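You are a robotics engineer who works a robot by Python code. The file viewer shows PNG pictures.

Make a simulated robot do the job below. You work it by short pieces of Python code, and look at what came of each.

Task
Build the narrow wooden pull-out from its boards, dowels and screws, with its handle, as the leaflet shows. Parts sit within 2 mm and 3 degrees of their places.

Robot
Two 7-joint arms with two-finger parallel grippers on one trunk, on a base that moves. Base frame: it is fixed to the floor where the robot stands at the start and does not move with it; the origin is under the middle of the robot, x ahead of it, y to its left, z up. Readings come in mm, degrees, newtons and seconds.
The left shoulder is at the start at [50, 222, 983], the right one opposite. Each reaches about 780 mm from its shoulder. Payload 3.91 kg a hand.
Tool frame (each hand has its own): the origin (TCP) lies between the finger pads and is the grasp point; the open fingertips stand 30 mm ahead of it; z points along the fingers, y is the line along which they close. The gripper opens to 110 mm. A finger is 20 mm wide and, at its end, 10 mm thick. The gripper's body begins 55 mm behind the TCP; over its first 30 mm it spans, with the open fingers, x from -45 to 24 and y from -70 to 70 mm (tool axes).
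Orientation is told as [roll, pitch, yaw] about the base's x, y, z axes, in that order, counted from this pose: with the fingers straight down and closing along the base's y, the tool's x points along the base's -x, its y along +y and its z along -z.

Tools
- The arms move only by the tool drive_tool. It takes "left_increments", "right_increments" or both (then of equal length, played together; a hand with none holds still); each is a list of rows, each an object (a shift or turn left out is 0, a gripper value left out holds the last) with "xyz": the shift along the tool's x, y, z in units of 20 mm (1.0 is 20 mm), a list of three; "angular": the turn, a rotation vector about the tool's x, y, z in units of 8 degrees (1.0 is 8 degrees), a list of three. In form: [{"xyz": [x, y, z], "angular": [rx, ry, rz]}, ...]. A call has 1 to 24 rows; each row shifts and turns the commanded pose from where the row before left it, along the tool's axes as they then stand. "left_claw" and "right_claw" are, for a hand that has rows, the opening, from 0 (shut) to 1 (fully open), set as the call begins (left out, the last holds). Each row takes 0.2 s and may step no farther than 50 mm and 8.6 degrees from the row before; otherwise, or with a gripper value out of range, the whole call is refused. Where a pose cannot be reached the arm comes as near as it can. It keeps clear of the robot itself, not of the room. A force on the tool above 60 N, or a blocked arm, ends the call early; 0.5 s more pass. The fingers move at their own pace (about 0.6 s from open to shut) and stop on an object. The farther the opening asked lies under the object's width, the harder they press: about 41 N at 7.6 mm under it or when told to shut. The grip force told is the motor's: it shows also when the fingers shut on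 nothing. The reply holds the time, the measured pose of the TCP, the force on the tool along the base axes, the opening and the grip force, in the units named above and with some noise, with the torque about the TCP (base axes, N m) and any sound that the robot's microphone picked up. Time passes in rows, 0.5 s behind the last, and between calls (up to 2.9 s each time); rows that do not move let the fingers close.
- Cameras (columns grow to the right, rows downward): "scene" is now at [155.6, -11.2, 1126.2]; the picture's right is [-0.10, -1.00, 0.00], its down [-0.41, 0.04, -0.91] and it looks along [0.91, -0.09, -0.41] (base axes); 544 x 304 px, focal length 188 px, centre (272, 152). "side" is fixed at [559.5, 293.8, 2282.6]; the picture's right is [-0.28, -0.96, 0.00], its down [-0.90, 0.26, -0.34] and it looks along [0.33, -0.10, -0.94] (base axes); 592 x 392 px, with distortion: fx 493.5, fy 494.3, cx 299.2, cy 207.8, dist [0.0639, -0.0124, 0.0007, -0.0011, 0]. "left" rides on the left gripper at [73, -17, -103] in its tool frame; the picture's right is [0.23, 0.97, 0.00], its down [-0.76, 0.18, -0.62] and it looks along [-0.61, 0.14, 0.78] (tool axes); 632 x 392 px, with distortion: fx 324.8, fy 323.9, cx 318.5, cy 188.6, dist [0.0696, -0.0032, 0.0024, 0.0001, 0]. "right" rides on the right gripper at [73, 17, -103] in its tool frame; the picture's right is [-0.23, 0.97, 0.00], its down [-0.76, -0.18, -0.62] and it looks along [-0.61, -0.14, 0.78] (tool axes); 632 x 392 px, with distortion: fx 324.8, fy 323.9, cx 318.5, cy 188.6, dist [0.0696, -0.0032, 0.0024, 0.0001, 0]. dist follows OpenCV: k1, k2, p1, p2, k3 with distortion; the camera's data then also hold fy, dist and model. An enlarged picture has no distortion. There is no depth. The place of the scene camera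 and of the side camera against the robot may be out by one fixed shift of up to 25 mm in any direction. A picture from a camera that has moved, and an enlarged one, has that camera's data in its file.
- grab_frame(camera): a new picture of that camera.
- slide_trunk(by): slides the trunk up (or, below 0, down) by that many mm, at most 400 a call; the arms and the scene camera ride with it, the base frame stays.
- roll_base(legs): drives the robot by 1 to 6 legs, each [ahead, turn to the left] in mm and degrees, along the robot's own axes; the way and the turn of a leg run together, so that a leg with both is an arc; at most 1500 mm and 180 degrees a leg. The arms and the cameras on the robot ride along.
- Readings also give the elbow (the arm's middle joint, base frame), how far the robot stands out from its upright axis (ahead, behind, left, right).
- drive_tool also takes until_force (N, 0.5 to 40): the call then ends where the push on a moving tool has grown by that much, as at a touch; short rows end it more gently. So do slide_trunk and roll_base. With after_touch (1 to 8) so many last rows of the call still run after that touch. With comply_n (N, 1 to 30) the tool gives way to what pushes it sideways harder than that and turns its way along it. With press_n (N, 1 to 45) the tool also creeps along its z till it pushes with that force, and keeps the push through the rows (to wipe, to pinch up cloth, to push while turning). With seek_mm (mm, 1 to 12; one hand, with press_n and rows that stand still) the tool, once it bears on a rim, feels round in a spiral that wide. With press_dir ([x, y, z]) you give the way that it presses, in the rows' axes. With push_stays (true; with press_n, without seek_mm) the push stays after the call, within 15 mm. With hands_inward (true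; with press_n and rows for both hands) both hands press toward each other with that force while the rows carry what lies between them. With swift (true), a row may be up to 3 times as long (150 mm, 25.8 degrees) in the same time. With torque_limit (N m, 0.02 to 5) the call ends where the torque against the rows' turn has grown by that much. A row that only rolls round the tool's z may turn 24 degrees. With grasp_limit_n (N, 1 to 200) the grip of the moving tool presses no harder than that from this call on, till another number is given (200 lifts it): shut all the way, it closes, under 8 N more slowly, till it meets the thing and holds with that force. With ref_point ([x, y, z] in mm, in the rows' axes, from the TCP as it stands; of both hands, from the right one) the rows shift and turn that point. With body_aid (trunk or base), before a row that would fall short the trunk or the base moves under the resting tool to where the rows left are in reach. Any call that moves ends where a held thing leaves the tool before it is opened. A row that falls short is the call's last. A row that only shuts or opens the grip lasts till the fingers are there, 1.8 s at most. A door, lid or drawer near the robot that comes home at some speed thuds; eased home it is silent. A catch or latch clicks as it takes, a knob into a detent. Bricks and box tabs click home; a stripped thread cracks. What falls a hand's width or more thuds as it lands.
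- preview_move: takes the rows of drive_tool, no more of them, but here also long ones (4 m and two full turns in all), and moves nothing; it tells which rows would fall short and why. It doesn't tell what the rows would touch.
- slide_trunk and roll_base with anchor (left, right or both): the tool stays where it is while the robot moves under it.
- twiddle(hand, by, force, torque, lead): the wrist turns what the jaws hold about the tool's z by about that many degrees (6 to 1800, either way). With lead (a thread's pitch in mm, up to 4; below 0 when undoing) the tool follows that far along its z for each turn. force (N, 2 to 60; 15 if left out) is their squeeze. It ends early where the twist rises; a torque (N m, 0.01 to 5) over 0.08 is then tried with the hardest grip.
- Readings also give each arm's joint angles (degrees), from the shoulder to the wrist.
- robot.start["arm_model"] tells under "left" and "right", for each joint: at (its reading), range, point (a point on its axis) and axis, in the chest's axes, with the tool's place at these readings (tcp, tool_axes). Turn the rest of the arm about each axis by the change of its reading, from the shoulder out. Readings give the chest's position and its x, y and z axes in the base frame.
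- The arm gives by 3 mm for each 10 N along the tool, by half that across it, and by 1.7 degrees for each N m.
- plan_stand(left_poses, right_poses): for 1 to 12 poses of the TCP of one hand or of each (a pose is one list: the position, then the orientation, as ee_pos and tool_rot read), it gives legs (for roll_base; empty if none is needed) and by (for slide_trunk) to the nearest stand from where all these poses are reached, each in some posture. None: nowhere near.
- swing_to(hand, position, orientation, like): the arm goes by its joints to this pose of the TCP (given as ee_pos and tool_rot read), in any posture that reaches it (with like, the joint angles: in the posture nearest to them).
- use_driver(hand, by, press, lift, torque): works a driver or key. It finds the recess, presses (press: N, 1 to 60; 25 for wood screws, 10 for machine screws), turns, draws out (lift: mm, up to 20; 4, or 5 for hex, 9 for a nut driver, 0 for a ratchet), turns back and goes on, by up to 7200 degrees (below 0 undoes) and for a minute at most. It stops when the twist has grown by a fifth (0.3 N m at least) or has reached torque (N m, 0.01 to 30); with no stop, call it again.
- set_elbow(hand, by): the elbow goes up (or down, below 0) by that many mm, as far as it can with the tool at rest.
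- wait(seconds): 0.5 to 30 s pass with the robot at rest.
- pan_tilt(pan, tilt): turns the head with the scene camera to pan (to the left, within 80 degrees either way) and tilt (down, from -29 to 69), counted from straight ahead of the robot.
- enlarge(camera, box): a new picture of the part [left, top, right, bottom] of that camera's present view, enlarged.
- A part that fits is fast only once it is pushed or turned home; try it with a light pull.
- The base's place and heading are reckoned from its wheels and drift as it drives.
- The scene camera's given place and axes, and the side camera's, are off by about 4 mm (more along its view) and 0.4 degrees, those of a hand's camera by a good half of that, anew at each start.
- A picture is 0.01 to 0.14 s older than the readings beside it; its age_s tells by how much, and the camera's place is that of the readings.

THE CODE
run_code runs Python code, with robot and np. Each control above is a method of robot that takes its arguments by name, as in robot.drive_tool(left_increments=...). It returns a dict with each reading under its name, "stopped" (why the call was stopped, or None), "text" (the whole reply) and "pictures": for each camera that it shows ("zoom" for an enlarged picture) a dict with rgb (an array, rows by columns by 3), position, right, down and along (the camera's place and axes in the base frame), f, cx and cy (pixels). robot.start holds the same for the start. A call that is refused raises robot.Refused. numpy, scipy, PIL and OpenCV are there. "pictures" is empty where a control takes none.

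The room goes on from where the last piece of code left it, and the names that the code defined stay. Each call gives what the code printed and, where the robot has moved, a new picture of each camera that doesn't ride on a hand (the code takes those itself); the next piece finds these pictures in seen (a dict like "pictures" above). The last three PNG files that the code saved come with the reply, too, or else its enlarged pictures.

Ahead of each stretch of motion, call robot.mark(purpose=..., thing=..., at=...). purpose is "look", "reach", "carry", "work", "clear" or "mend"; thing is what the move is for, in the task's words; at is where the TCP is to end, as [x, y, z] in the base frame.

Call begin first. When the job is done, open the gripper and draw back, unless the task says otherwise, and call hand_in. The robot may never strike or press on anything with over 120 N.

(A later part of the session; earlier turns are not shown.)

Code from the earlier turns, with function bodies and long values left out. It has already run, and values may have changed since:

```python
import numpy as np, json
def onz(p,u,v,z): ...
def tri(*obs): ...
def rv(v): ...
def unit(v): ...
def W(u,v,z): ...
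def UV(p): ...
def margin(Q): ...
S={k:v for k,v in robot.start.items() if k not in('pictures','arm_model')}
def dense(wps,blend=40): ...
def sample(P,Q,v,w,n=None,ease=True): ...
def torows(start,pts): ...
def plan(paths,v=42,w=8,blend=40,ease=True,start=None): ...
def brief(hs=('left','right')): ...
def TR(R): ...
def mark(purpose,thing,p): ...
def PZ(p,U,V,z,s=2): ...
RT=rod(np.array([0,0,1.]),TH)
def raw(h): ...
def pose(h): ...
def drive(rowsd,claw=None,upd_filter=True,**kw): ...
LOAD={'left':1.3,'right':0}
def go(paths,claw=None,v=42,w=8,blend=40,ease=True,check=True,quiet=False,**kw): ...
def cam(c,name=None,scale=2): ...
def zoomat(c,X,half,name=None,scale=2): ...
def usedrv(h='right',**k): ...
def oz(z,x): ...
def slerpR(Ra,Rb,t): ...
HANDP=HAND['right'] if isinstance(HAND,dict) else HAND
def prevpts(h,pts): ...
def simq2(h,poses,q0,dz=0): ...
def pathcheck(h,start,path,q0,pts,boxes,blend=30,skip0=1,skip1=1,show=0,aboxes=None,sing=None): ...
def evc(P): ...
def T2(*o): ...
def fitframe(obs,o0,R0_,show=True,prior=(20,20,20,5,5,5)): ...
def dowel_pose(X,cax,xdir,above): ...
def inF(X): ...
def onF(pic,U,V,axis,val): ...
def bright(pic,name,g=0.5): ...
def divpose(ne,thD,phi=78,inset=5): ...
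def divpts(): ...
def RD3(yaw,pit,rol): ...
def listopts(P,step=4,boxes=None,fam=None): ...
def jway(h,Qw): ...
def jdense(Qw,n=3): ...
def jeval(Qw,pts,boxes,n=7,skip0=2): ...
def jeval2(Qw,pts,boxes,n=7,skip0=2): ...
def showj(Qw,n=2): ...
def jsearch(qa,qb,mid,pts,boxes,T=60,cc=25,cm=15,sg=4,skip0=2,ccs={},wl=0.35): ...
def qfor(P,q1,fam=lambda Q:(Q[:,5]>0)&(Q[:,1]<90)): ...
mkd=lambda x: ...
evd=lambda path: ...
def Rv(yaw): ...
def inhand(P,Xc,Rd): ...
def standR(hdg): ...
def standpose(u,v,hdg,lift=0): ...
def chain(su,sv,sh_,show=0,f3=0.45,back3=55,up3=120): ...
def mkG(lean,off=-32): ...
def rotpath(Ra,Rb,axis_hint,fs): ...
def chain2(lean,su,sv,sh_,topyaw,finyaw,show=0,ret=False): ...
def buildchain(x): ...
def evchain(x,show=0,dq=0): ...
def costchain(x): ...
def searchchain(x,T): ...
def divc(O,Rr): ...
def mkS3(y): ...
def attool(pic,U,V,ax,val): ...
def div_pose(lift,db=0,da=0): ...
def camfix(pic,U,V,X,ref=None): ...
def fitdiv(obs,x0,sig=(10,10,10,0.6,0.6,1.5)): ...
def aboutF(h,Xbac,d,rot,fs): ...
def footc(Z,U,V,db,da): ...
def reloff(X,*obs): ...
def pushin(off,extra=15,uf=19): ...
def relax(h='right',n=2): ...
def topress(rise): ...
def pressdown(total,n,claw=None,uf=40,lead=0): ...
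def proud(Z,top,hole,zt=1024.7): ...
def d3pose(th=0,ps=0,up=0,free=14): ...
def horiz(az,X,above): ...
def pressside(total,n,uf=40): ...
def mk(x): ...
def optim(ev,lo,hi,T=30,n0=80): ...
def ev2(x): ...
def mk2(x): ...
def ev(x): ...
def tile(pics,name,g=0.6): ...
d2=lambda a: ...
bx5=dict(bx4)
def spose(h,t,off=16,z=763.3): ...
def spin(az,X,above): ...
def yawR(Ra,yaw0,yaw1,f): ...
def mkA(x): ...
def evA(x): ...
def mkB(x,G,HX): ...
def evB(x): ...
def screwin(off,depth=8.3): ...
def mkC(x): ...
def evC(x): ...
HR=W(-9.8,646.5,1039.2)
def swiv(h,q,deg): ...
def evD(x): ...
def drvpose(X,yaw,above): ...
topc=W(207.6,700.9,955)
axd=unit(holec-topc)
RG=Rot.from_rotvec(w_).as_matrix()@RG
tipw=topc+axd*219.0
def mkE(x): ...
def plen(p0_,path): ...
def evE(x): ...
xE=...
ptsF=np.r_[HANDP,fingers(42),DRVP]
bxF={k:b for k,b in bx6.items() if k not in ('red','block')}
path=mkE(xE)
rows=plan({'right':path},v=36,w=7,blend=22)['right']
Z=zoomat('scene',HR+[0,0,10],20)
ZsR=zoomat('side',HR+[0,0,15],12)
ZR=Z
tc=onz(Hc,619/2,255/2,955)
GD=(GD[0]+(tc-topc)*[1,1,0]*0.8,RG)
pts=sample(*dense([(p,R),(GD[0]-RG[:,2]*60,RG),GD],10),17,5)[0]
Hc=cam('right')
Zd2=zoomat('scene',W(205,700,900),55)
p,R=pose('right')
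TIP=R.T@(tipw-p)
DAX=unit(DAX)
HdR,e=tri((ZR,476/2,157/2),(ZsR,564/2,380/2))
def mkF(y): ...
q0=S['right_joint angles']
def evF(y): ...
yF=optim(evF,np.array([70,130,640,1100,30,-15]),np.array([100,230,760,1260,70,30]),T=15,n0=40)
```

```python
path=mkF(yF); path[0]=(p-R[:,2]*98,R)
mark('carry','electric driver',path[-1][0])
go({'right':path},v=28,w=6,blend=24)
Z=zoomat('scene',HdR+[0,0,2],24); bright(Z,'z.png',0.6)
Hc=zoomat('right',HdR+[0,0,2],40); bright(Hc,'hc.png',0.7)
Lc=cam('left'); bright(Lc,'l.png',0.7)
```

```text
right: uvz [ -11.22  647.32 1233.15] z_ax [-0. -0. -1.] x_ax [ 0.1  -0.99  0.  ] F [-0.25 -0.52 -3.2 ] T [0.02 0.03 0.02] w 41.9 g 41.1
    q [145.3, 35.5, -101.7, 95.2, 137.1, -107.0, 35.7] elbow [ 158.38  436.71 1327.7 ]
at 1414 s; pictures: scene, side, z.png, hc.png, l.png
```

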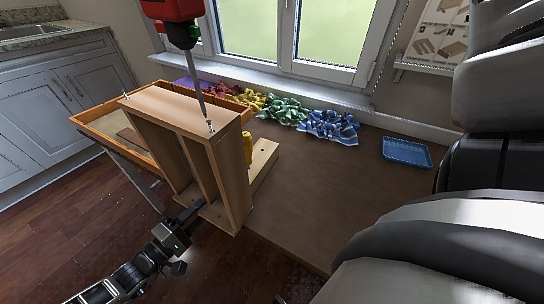

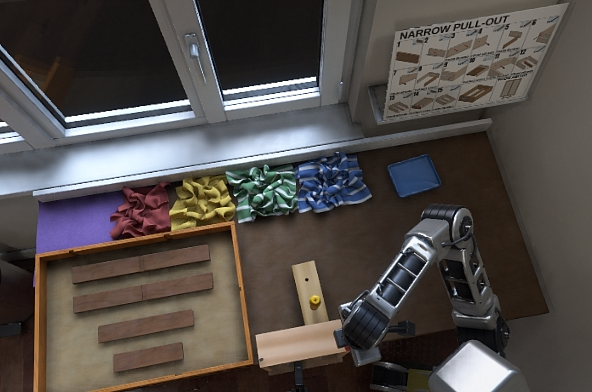

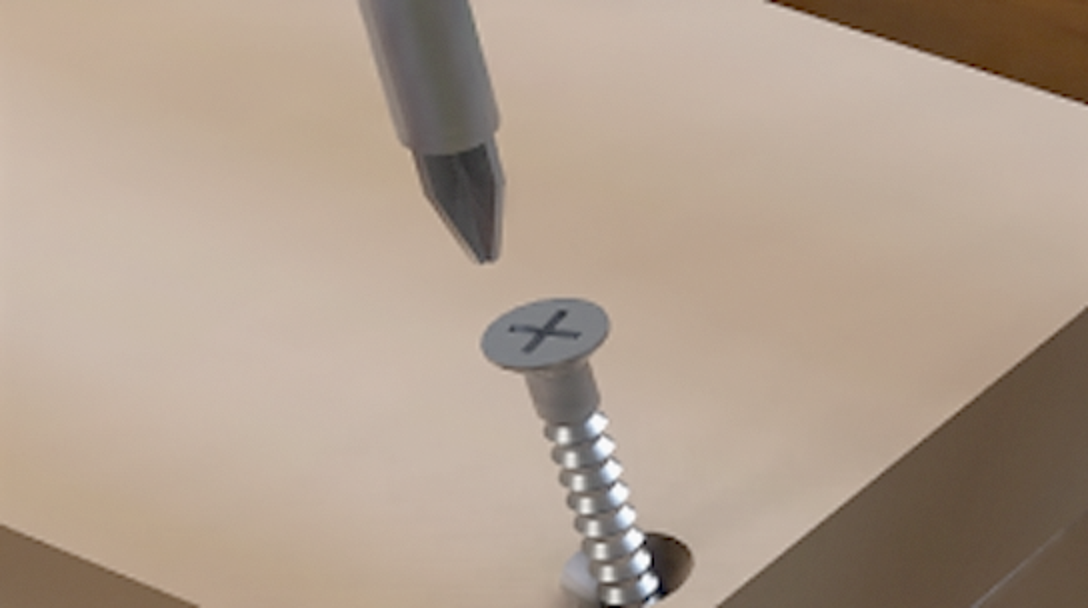

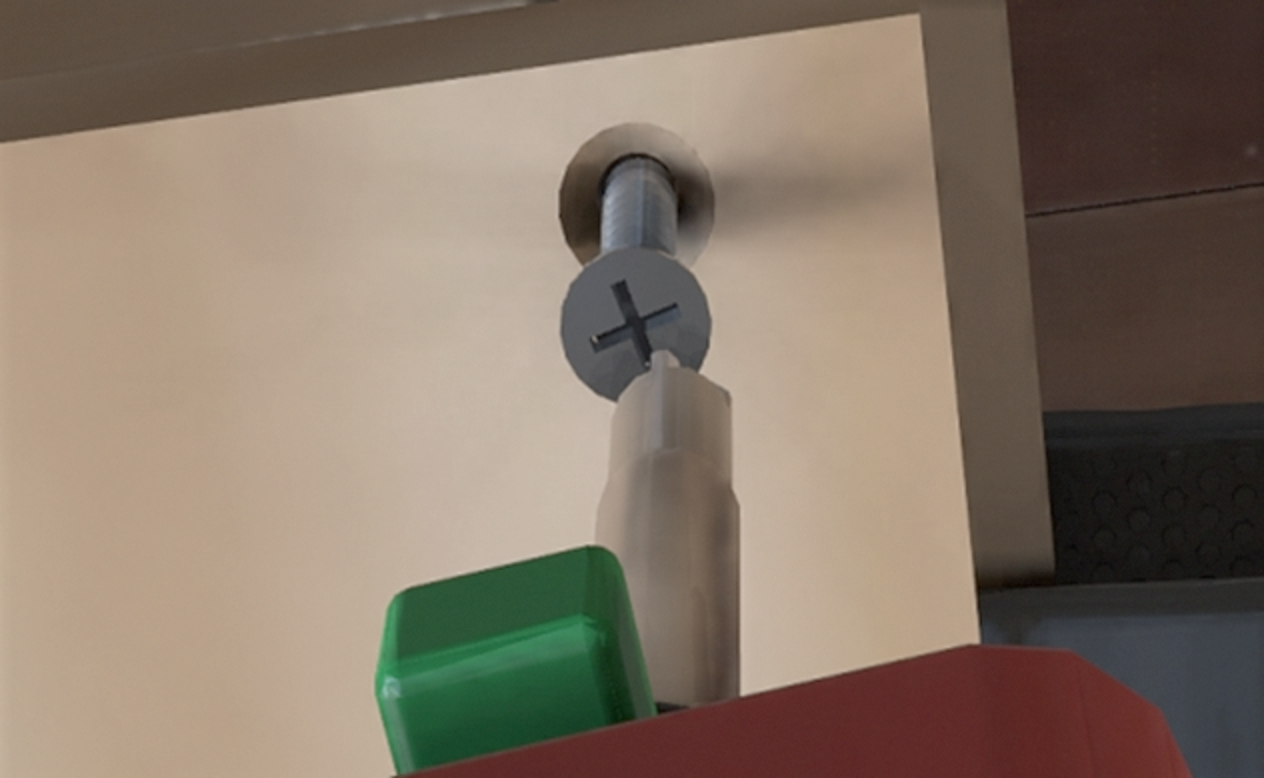

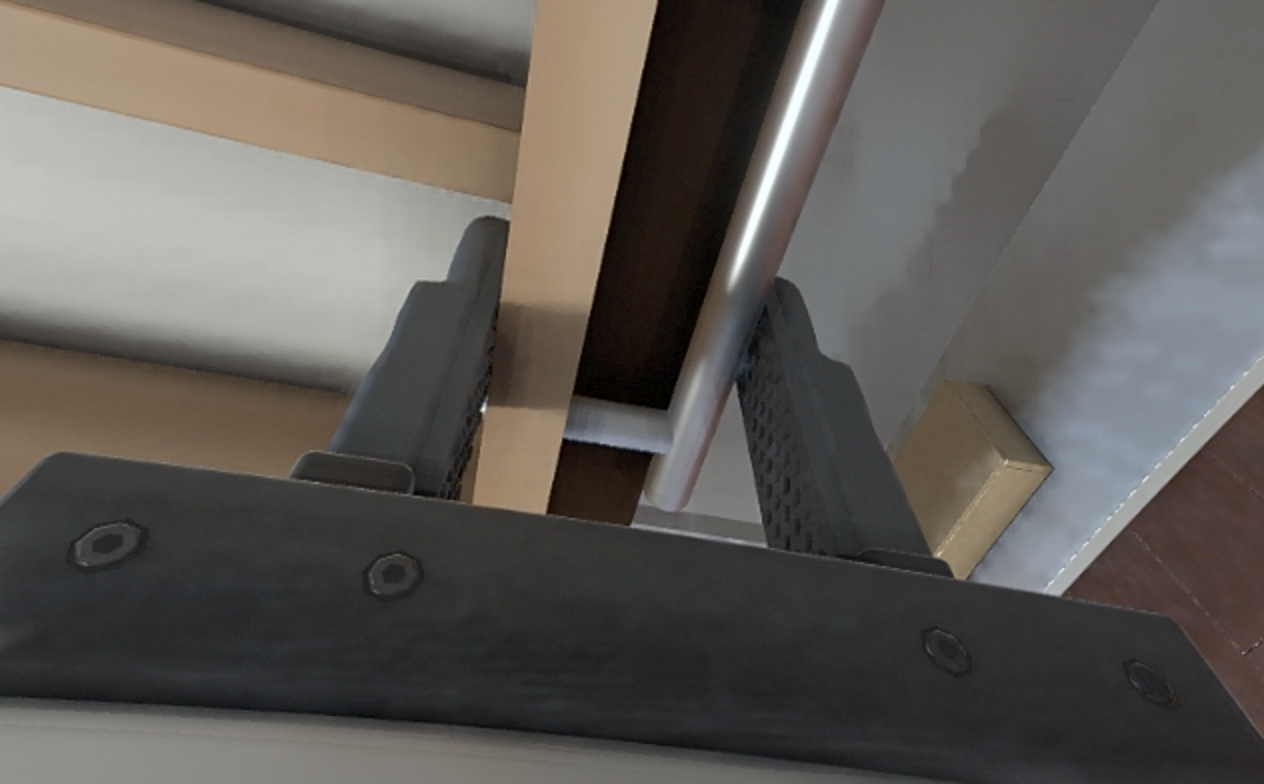

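```python
LOAD['right']=3.2
off,e=reloff(HdR,(Hc,(665,361),(636,325)),(Z,(486,260),(546,333))); print(off,e)
p,R=pose('right'); d=RT@np.array([-off[0],-off[1]-0.3,min(0,5-off[2])])
r=drive({'right':torows((p,R),[(p+d*0.6,R),(p+d,R)])})
Z=zoomat('scene',HdR+[0,0,2],24); bright(Z,'z.png',0.6)
Hc=zoomat('right',HdR+[0,0,2],40); bright(Hc,'hc.png',0.7)
```

```text
[-1.82  0.59  6.22] [0.43, 0.43]
at 1418 s; pictures: scene, side, z.png, hc.png
```

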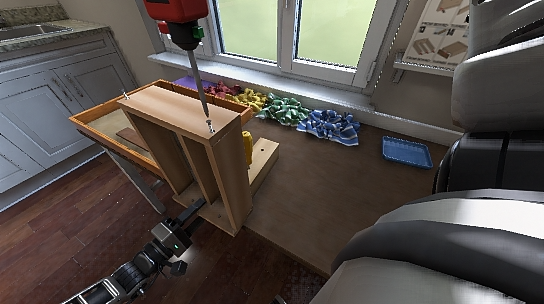

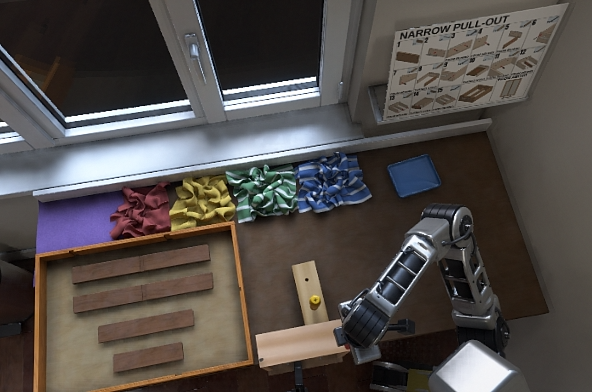

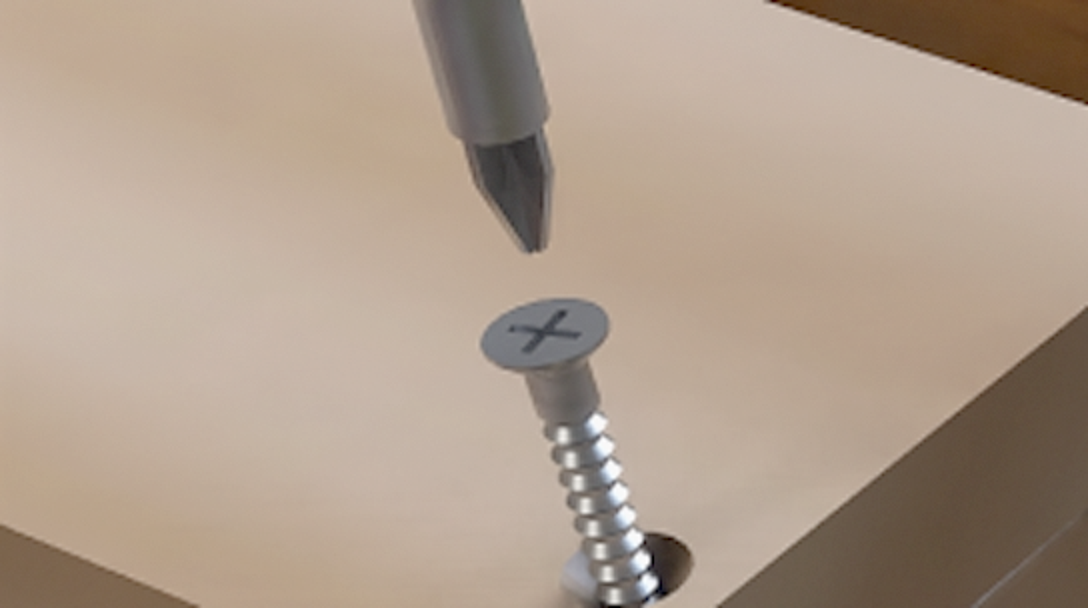

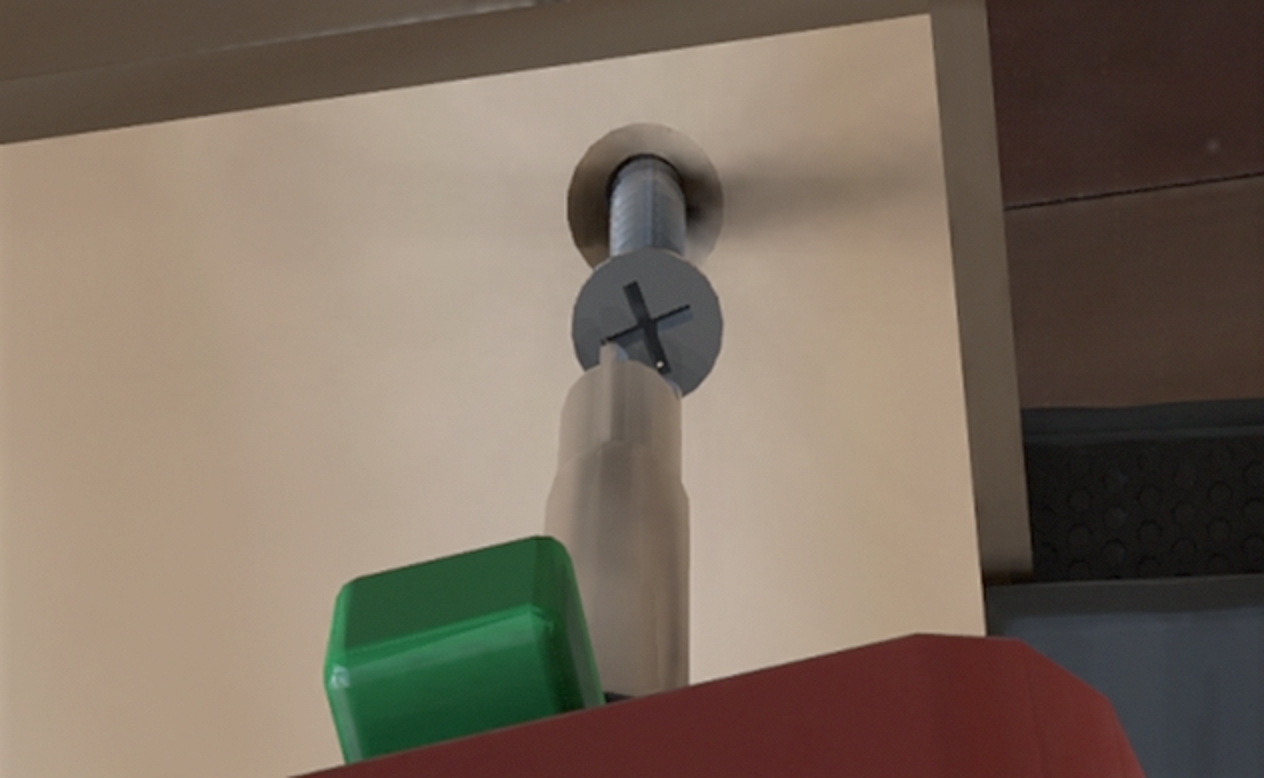

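```python
off,e=reloff(HdR,(Hc,(615,353),(647,325)),(Z,(534,250),(546,333))); print(off,e)
if np.hypot(off[0],off[1])>1.2:
    p,R=pose('right'); d=RT@np.array([-off[0]*0.8,-off[1]*0.8-0.2,0])
    r=drive({'right':torows((p,R),[(p+d,R)])})
Z=zoomat('scene',HdR+[0,0,2],24); bright(Z,'z.png',0.6)
Hc=zoomat('right',HdR+[0,0,2],40); bright(Hc,'hc.png',0.7)
```

```text
[1.3  0.01 5.3 ] [0.38, 0.38]
at 1420 s; pictures: scene, side, z.png, hc.png
```

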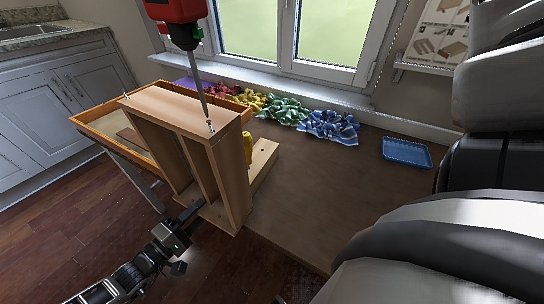

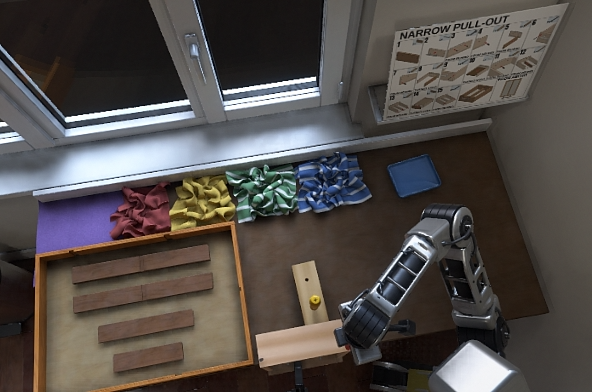

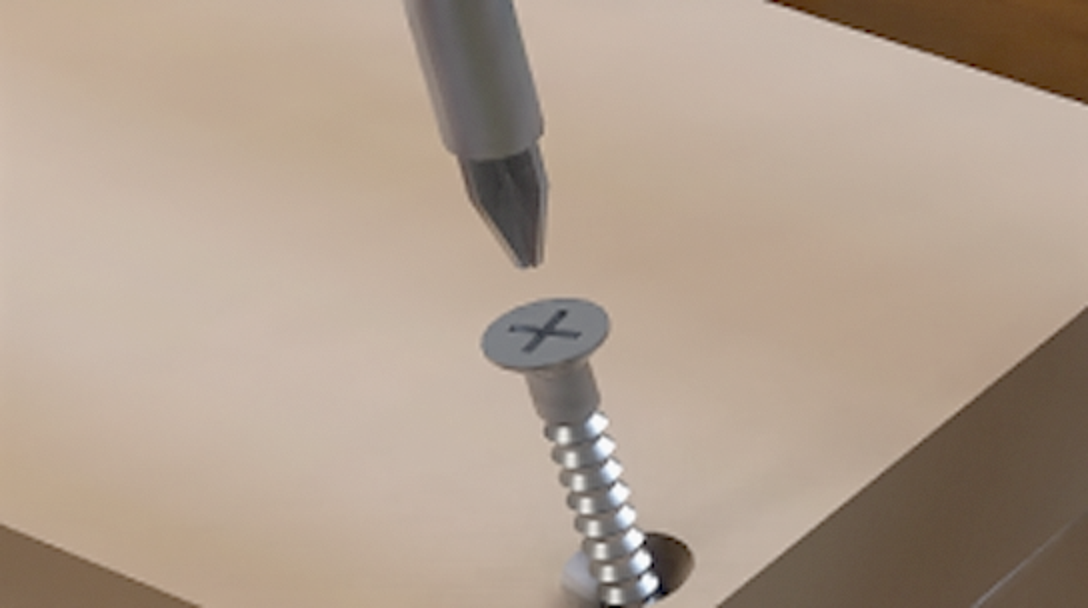

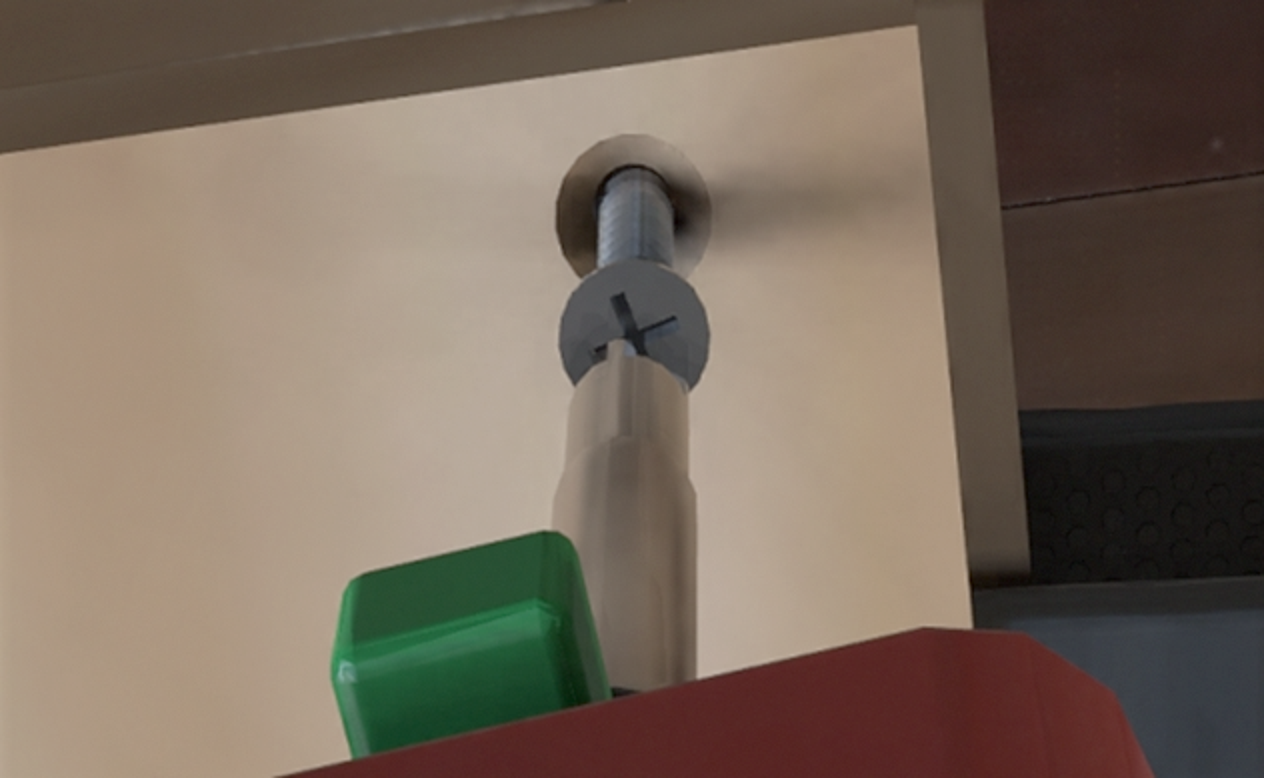

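```python
print(reloff(HdR,(Hc,(622,349),(634,336)),(Z,(529,265),(546,333))))
mark('work','wood screw',pose('right')[0]+[0,0,-23])
r=usedrv(by=7200,press=28,lift=6); print(r['text'][:500]); brief(['left'])
Z=zoomat('scene',HR+[0,0,4],24); bright(Z,'z.png',0.6)
Hc=zoomat('right',HR+[0,0,2],40); bright(Hc,'hc.png',0.7)
```

```text
(array([ 0.21, -0.51,  5.03]), [0.37, 0.37])
  >> turned: 0.0
  >> stopped: the driver has come to a stand: the screw is home, or wants a harder push
stopped: the driver has come to a stand: the screw is home, or wants a harder push t 1447.7
right: uvz [  -9.57  644.76 1210.88] z_ax [-0.   -0.01 -1.  ] x_ax [ 0.12 -0.99  0.  ] F [-0.72  0.14 -3.  ] T [-0.03  0.01  0.01] w 41.9 g 40.5
    q [142.2, 38.0, -99.8, 100.0, 135.0, -105.2, 36.8] elbow [ 171.66  437.5  1310.3 ]
t: 1447.7
left_ee_pos: [622.2, 286.9, 719.7]
left_tool_rot: [-90.1, 0.0, 80.0]
left_ft_force: [-0.6, -0.4, -0.5]
left_ft_torque: [-0.01, 0.08, -0.07]
left_grip_width: 50.4
left_grasp_force: 40.9
left_joint angles: [48.6, 12.5, -108.0, 54.3, -137.5, -44.8, -73.5]
left_elbow: [231.9, 281.1, 917.9]
right_ee_pos: [634.9, 159.8, 1210.7]
right_tool_rot: [0.2, 0.3, 91.9]
right_ft_force: [-0.7, 0.2, -3.0]
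right_ft_torque: [-0.03, 0.01, 0.01]
right_grip_width: 41.9
right_grasp_force: 40.5
right_joint ang
left: uvz [-32.18 771.04 718.52] z_ax [ 1.   -0.09  0.01] x_ax [-0.09 -1.   -0.  ] F [-0.56 -0.45 -0.5 ] T [-0.02  0.08 -0.07] w 50.4 g 40.9
    q [48.6, 12.5, -108.0, 54.3, -137.5, -44.8, -73.5] elbow [-421.59  729.75  917.9 ]
at 1448 s; pictures: scene, side, z.png, hc.png
```

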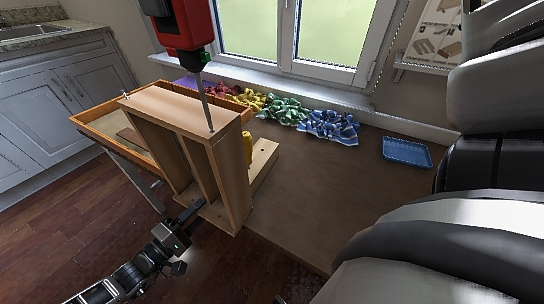

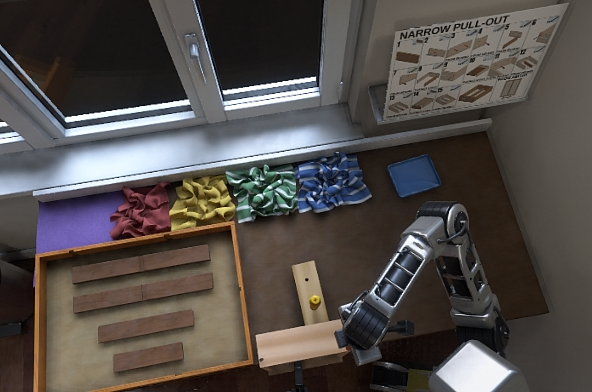

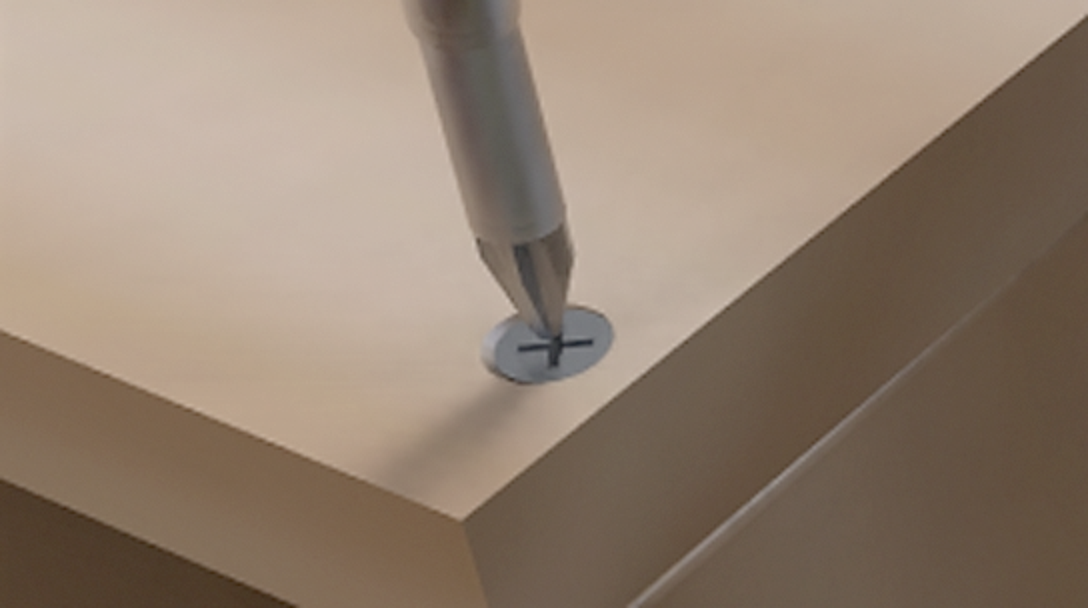

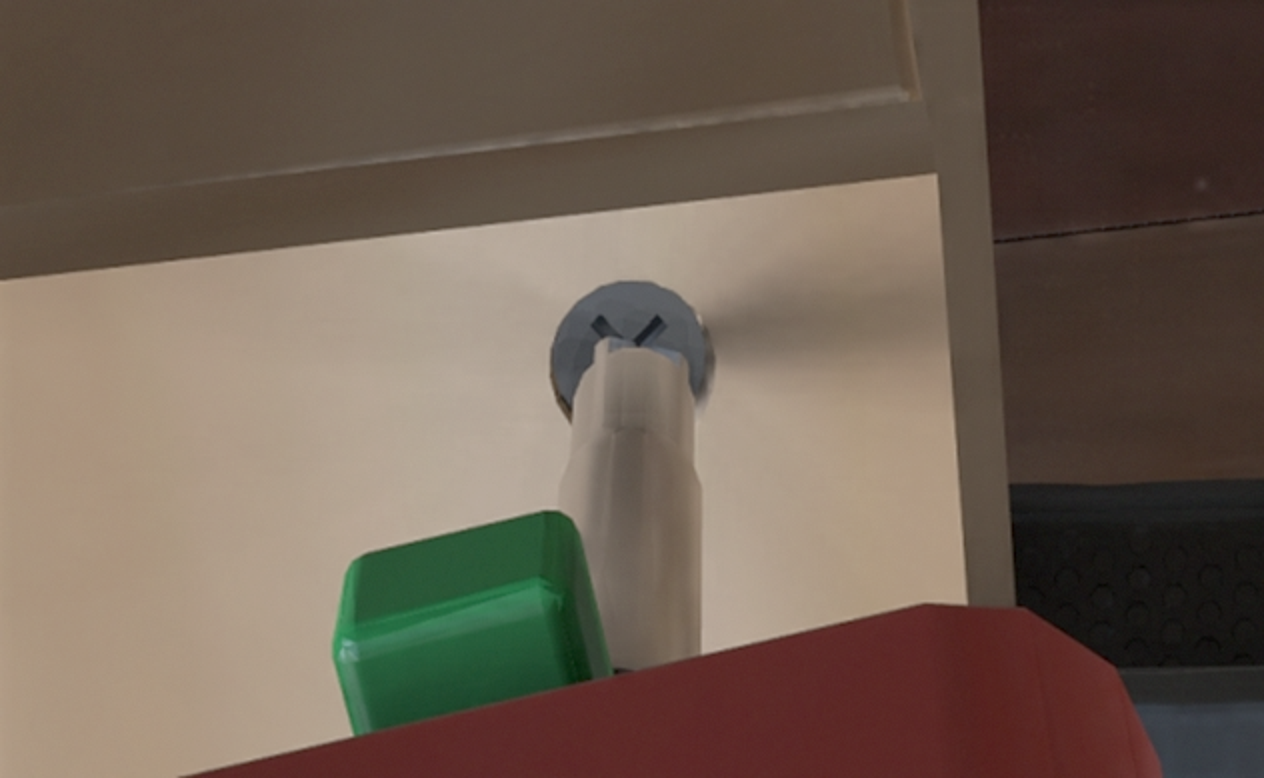

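```python
pl,Rl_=pose('left'); print(UV(pl),UV(raw('left')[0]))
DV=-222
piv=W(52.3,750+DV,729.9)
def tipped(th,pl0,Rl0,piv):
    M=rv(RT@np.array([0,th,0.])); return piv+M@(pl0-piv),M@Rl0
pl2=pl+RT@np.array([0,DV,0])
poses=[(pl+RT@np.array([0,DV*f,0]),Rl_) for f in np.linspace(0,1,11)]+[tipped(t,pl2,Rl_,piv) for t in np.arange(5,91,5)]
Q,E,Wr=simq2('left',poses,S['left_joint angles'])
for i in range(0,len(Q),2): print(UV(poses[i][0]).round(),Q[i].round(),'E',E[i].round(),'W',Wr[i].round(),round(margin(Q[i])))
print(prevpts('left',poses[2::2]))
Zb=zoomat('side',W(160,700,800),60,'zb.png')
```

```text
[-32.18 771.04 718.52] [-33.38 770.48 719.7 ]
[-32. 771. 719.] [  49.   12. -108.   53. -138.  -45.  -73.] E [-420.  729.  919.] W [-221.  787.  718.] 26
[-32. 727. 719.] [  45.   15. -105.   63. -136.  -40.  -82.] E [-437.  720.  908.] W [-221.  743.  718.] 28
[-32. 682. 719.] [  40.   16. -102.   70. -134.  -35.  -91.] E [-450.  706.  893.] W [-221.  699.  718.] 30
[-32. 638. 719.] [  34.   17.  -99.   76. -133.  -31.  -99.] E [-460.  685.  877.] W [-221.  654.  718.] 31
[-32. 593. 719.] [  28.   16.  -96.   80. -132.  -28. -107.] E [-467.  659.  861.] W [-221.  610.  718.] 32
[-32. 549. 719.] [  21.   15.  -94.   82. -131.  -25. -114.] E [-472.  629.  846.] W [-221.  565.  718.] 33
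[-33. 549. 733.] [  10.   17.  -77.   94. -126.   -0. -130.] E [-499.  586.  834.] W [-219.  565.  765.] 38
[-31. 549. 748.] [  -7.    8.  -55.  103. -141.   28. -131.] E [-490.  499.  823.] W [-209.  565.  812.] 23
[-27. 549. 762.] [ -13.   -2.  -48.  108. -156.   49. -128.] E [-454.  451.  827.] W [-191.  565.  856.] 8
[-20. 549. 775.] [  -7.   -4.  -53.  110. -166.   63. -113.] E [-431.  478.  824.] W [-165.  565.  896.] -2
[-11. 549. 787.] [  10.   -3.  -64.  108. -165.   75.  -93.] E [-403.  554.  829.] W [-133.  565.  932.] -1
[  0. 549. 797.] [  26.   -6.  -72.  103. -157.   84.  -79.] E [-360.  615.  857.] W [-95. 565. 961.] 7
[ 13. 549. 805.] [  31.  -14.  -72.   94. -152.   94.  -78.] E [-317.  619.  878.] W [-53. 565. 983.] 9
[ 26. 549. 811.] [  49.  -19.  -81.   82. -132.   92.  -67.] E [-273.  666.  942.] W [ -7. 565. 997.] 4
[ 41. 549. 814.] [  65.  -28.  -92.   66. -110.   88.  -65.] E [-229.  671. 1010.] W [  40.  565. 1004.] -5
left hand would fall short: row 14 (row 14: joint 2 at its end (1 is at the shoulder); short by 8.0 mm and 5.0 degrees; no clear posture reaches the last pose from here; it does with the tool turned by [-1.0, -15.0, 1.0] degrees about the base axes; with body_aid the robot looks for a place from which the rows are in reach)
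at 1450 s; pictures: scene, side, zb.png
```

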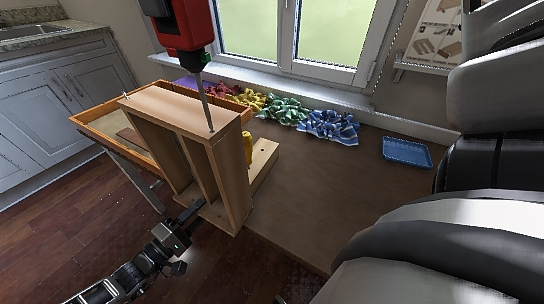

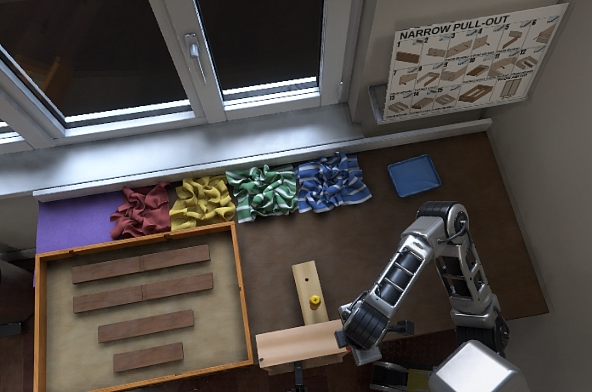

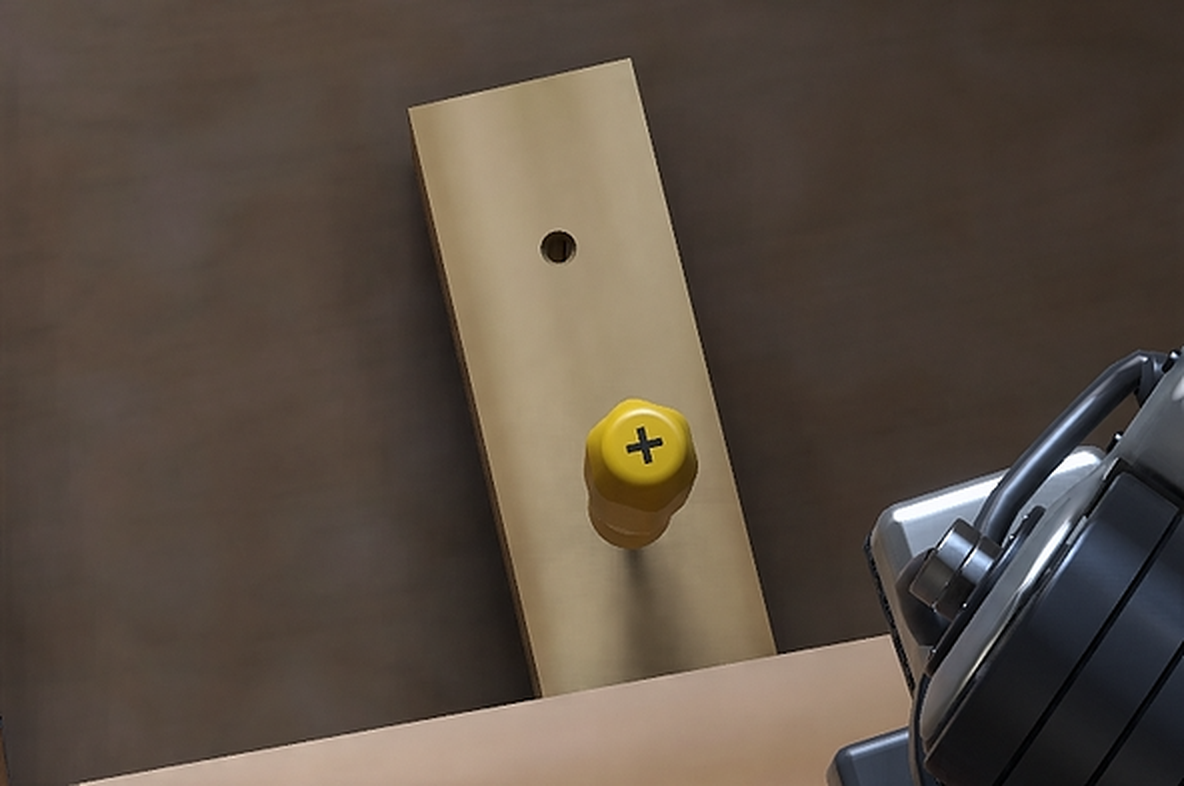

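```python
print(PZ(Zb,631,58,800),PZ(Zb,777,653,800),PZ(Zb,408,108,800),'hole',PZ(Zb,558,246,800))
DV=-215; v0=750+DV
def backgrip(th,v0,a=32,b=4,piv_u=52.3):
    t=np.radians(th); c_=np.array([np.sin(t),0,np.cos(t)]); b_=np.array([np.cos(t),0,-np.sin(t)])
    X=np.array([piv_u,v0+a,729.9])+302.5*c_+(b-90)*b_
    return W(*X),TR(oz(b_,[0,-1,0]))
q0=np.array([91.2,60.0,-79.6,92.7,92.3,-101.3,9.4])
for th in (60,65,70):
    path=[(W(215,660,1020),Rv(92)),backgrip(th,v0,b=-45),backgrip(th,v0)]+[backgrip(t,v0) for t in np.arange(th+5,91,5)]
    o=pathcheck('right',(W(207,700,995),Rv(92)),path,q0,HANDP,bx5,blend=5,show=6)
pl2=pl+RT@np.array([0,DV,0]); piv=W(52.3,v0,729.9)
poses=[(pl+RT@np.array([0,DV*f,0]),Rl_) for f in np.linspace(0,1,6)[1:]]+[tipped(t,pl2,Rl_,piv) for t in np.arange(5,71,5)]
print(prevpts('left',poses))
```

```text
[259.21 669.92 800.  ] [ 75.87 659.93 800.  ] [255.4  739.82 800.  ] hole [205.75 702.17 800.  ]
   [ 211.  682. 1006.] [  93.   63.  -79.   96.   93. -103.   11.] E [ 253.  404. 1130.] 12
   [ 225.  632. 1013.] [  94.   72.  -79.  109.   87. -106.   13.] E [ 258.  358. 1131.] 9
   [246. 571. 999.] [ 106.   83.  -97.  127.   70. -107.   19.] E [ 253.  301. 1133.] 8
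   [280. 567. 946.] [ 101.   86. -102.  123.   63.  -96.   15.] E [ 250.  284. 1122.] 19
   [330. 567. 876.] [  95.   86. -106.  102.   76.  -78.   -2.] E [ 250.  286. 1117.] 37
   [355. 567. 816.] [  88.   80. -110.   84.   92.  -69.  -17.] E [ 256.  317. 1110.] 37
{} arm 122 margin 8 n 18
   [ 211.  682. 1006.] [  93.   63.  -79.   96.   93. -103.   11.] E [ 253.  404. 1130.] 12
   [ 234.  628. 1006.] [  94.   73.  -80.  108.   87. -105.   11.] E [ 258.  351. 1129.] 10
   [265. 575. 984.] [  91.   84.  -83.  121.   72. -103.   12.] E [ 252.  295. 1122.] 12
   [294. 567. 930.] [ 85.  87. -88. 118.  65. -92.  10.] E [ 249.  280. 1117.] 23
   [330. 567. 876.] [ 81.  86. -91. 102.  75. -80.  -2.] E [ 250.  286. 1112.] 35
   [355. 567. 816.] [ 76.  80. -95.  84.  90. -71. -17.] E [ 255.  313. 1100.] 44
{} arm 124 margin 10 n 16
   [ 211.  682. 1006.] [  93.   63.  -79.   96.   93. -103.   11.] E [ 253.  405. 1130.] 12
   [ 236.  634. 1003.] [  93.   73.  -79.  105.   89. -104.   10.] E [ 258.  355. 1128.] 11
   [272. 590. 975.] [ 90.  82. -82. 113.  78. -99.   8.] E [ 254.  305. 1122.] 16
   [301. 567. 930.] [ 85.  87. -87. 115.  69. -91.   7.] E [ 249.  279. 1117.] 24
   [331. 567. 875.] [ 80.  86. -91. 102.  75. -79.  -3.] E [ 250.  286. 1112.] 36
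   [355. 567. 816.] [ 75.  80. -94.  84.  90. -71. -17.] E [ 255.  313. 1099.] 44
{} arm 124 margin 10 n 16
left hand would fall short: row 17, 18, 19 (row 17: joint 2, 7 at its end (1 is at the shoulder); short by 4.0 mm and 2.0 degrees; another posture of the arm reaches the last pose; with body_aid the robot looks for a place from which the rows are in reach)
at 1452 s; pictures: scene, side
```

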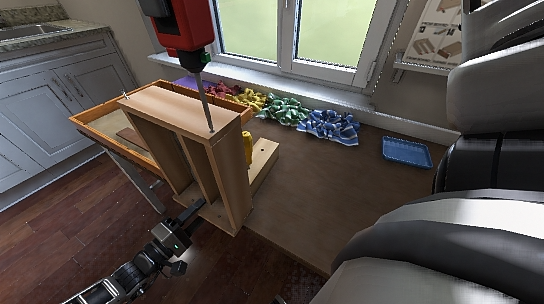

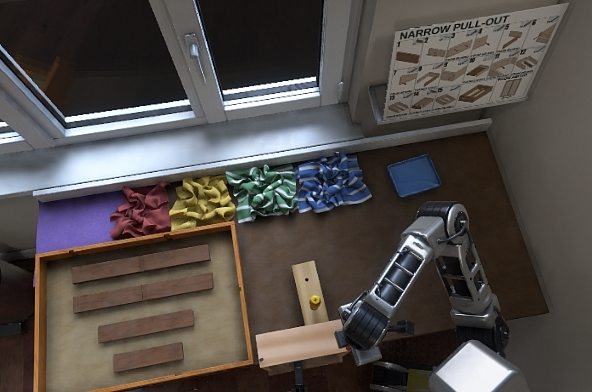

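```python
p,R=pose('right'); pl,Rl_=pose('left')
HdL=W(-10.4-0.3,851.5+DV+0.8,1057.4)
PD=drvpose(HdL,96,22)
DV=-217
Lp=[(pl+RT@np.array([-2,-3,9]),Rl_),(pl+RT@np.array([-3,DV+3,9]),Rl_),(pl+RT@np.array([0,DV,5]),Rl_)]
Lr=plan({'left':Lp},v=22,blend=5)['left']; n=len(Lr); print(n)
Rp=[(p+[0,0,14],R),(p+(PD[0]-p)*[0.4,0.4,0.8],slerpR(R,PD[1],0.5)),PD]
Rr=torows((p,R),Rp)
mark('carry','pull-out',Lp[-1][0]+[0,0,-5])
rows={'left':[{}]*2+Lr,'right':Rr+[{}]*(n-1)}
t=robot.preview_move(left_increments=rows['left'],right_increments=rows['right'])['text']; print(t[:200])
if 'would fall short' not in t:
    LOAD['left']=12.5
    r=drive(rows); brief()
    Zs=zoomat('side',W(20,600,900),60,'zs.png')
    Lc=cam('left'); bright(Lc,'l.png',0.7)
```

```text
12
every row is in reach
left: uvz [-31.49 552.85 722.52] z_ax [ 1.   -0.08 -0.01] x_ax [-0.09 -1.   -0.  ] F [ -0.27  -0.33 -11.7 ] T [0.29 0.53 0.03] w 50.4 g 41.3
    q [20.9, 15.5, -92.3, 83.6, -131.2, -22.6, -115.3] elbow [-474.88  628.97  845.3 ]
right: uvz [  -8.79  636.53 1249.49] z_ax [-0.01 -0.01 -1.  ] x_ax [ 0.11 -0.99  0.01] F [ 0.02 -0.2  -2.5 ] T [ 0.02 -0.02  0.  ] w 41.9 g 41.1
    q [144.7, 36.3, -97.7, 93.9, 137.4, -110.9, 36.8] elbow [ 161.57  433.68 1321.8 ]
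at 1456 s; pictures: scene, side, zs.png, l.png
```

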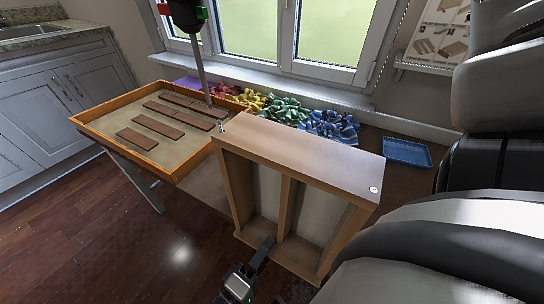

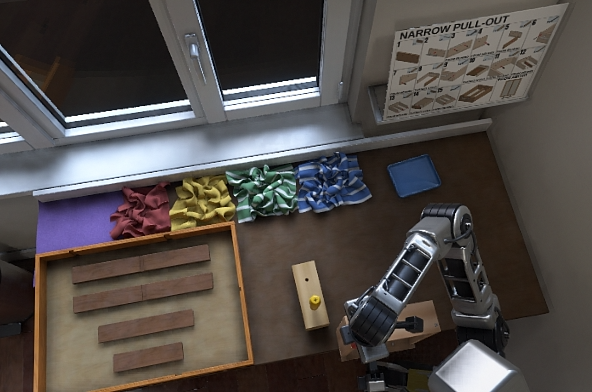

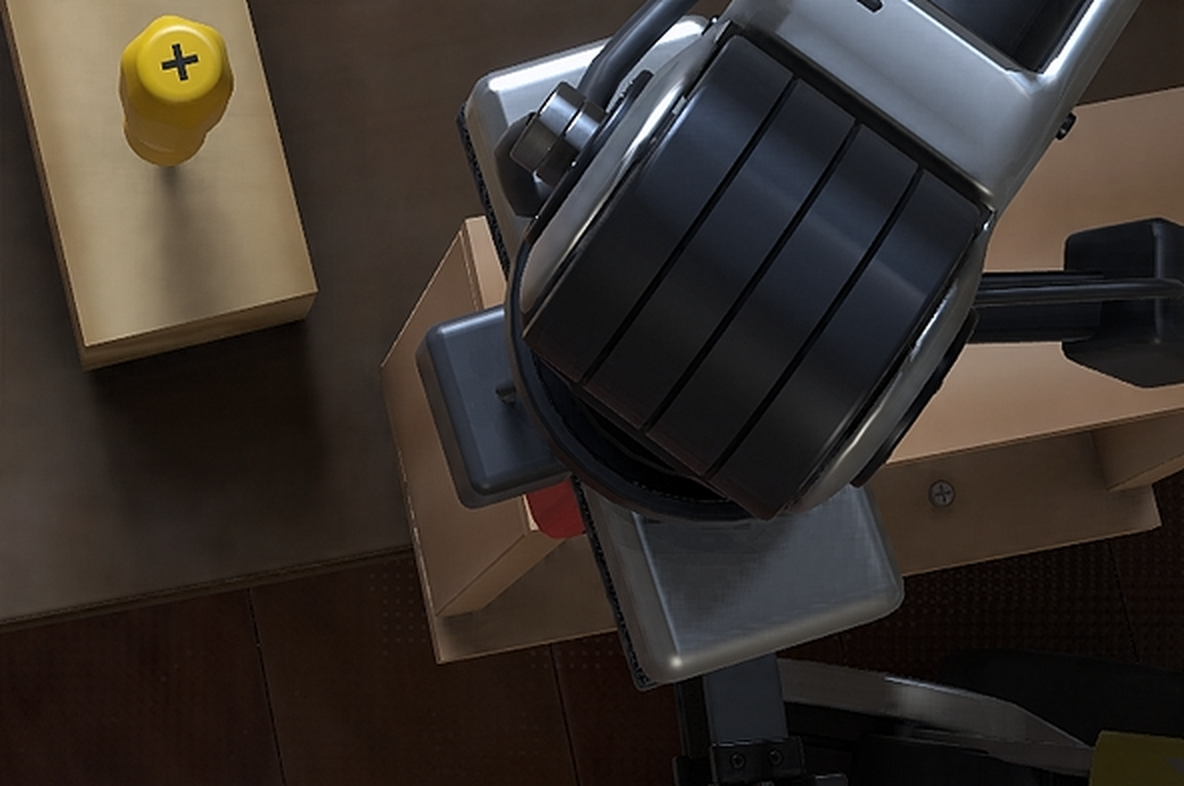

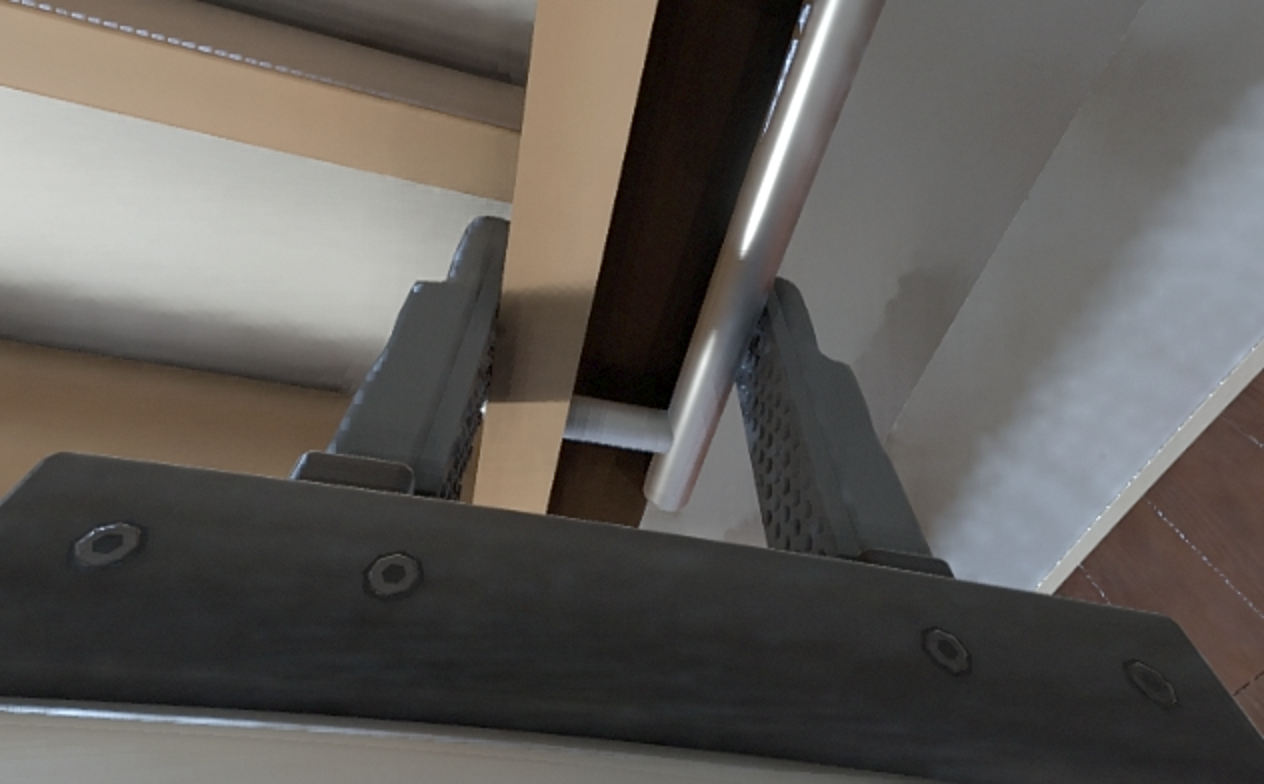

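```python
print(UV(raw('left')[0]))
pl,Rl_=pose('left')
r=drive({'left':torows((pl,Rl_),[(pl+RT@np.array([-0.8*k/4,0,-5.5*k/4]),Rl_) for k in range(1,5)])+[{}]*2},upd_filter=False); LOAD['left']=0; brief(['left']); print(UV(raw('left')[0]))
Z=zoomat('scene',HdL+[0,0,8],36); bright(Z,'z.png',0.6)
Hc=zoomat('right',HdL+[0,0,2],40); bright(Hc,'hc.png',0.7)
```

```text
[-31.2 551.9 721.7]
left: uvz [-32.29 552.85 717.02] z_ax [ 1.   -0.08 -0.01] x_ax [-0.09 -1.   -0.  ] F [-0.64 -2.97 -3.4 ] T [0.01 0.14 0.05] w 50.4 g 41.3
    q [21.4, 15.0, -93.4, 82.2, -131.7, -24.8, -113.9] elbow [-470.92  631.84  848.6 ]
[-31.39 552.98 720.9 ]
at 1460 s; pictures: scene, side, z.png, hc.png
```

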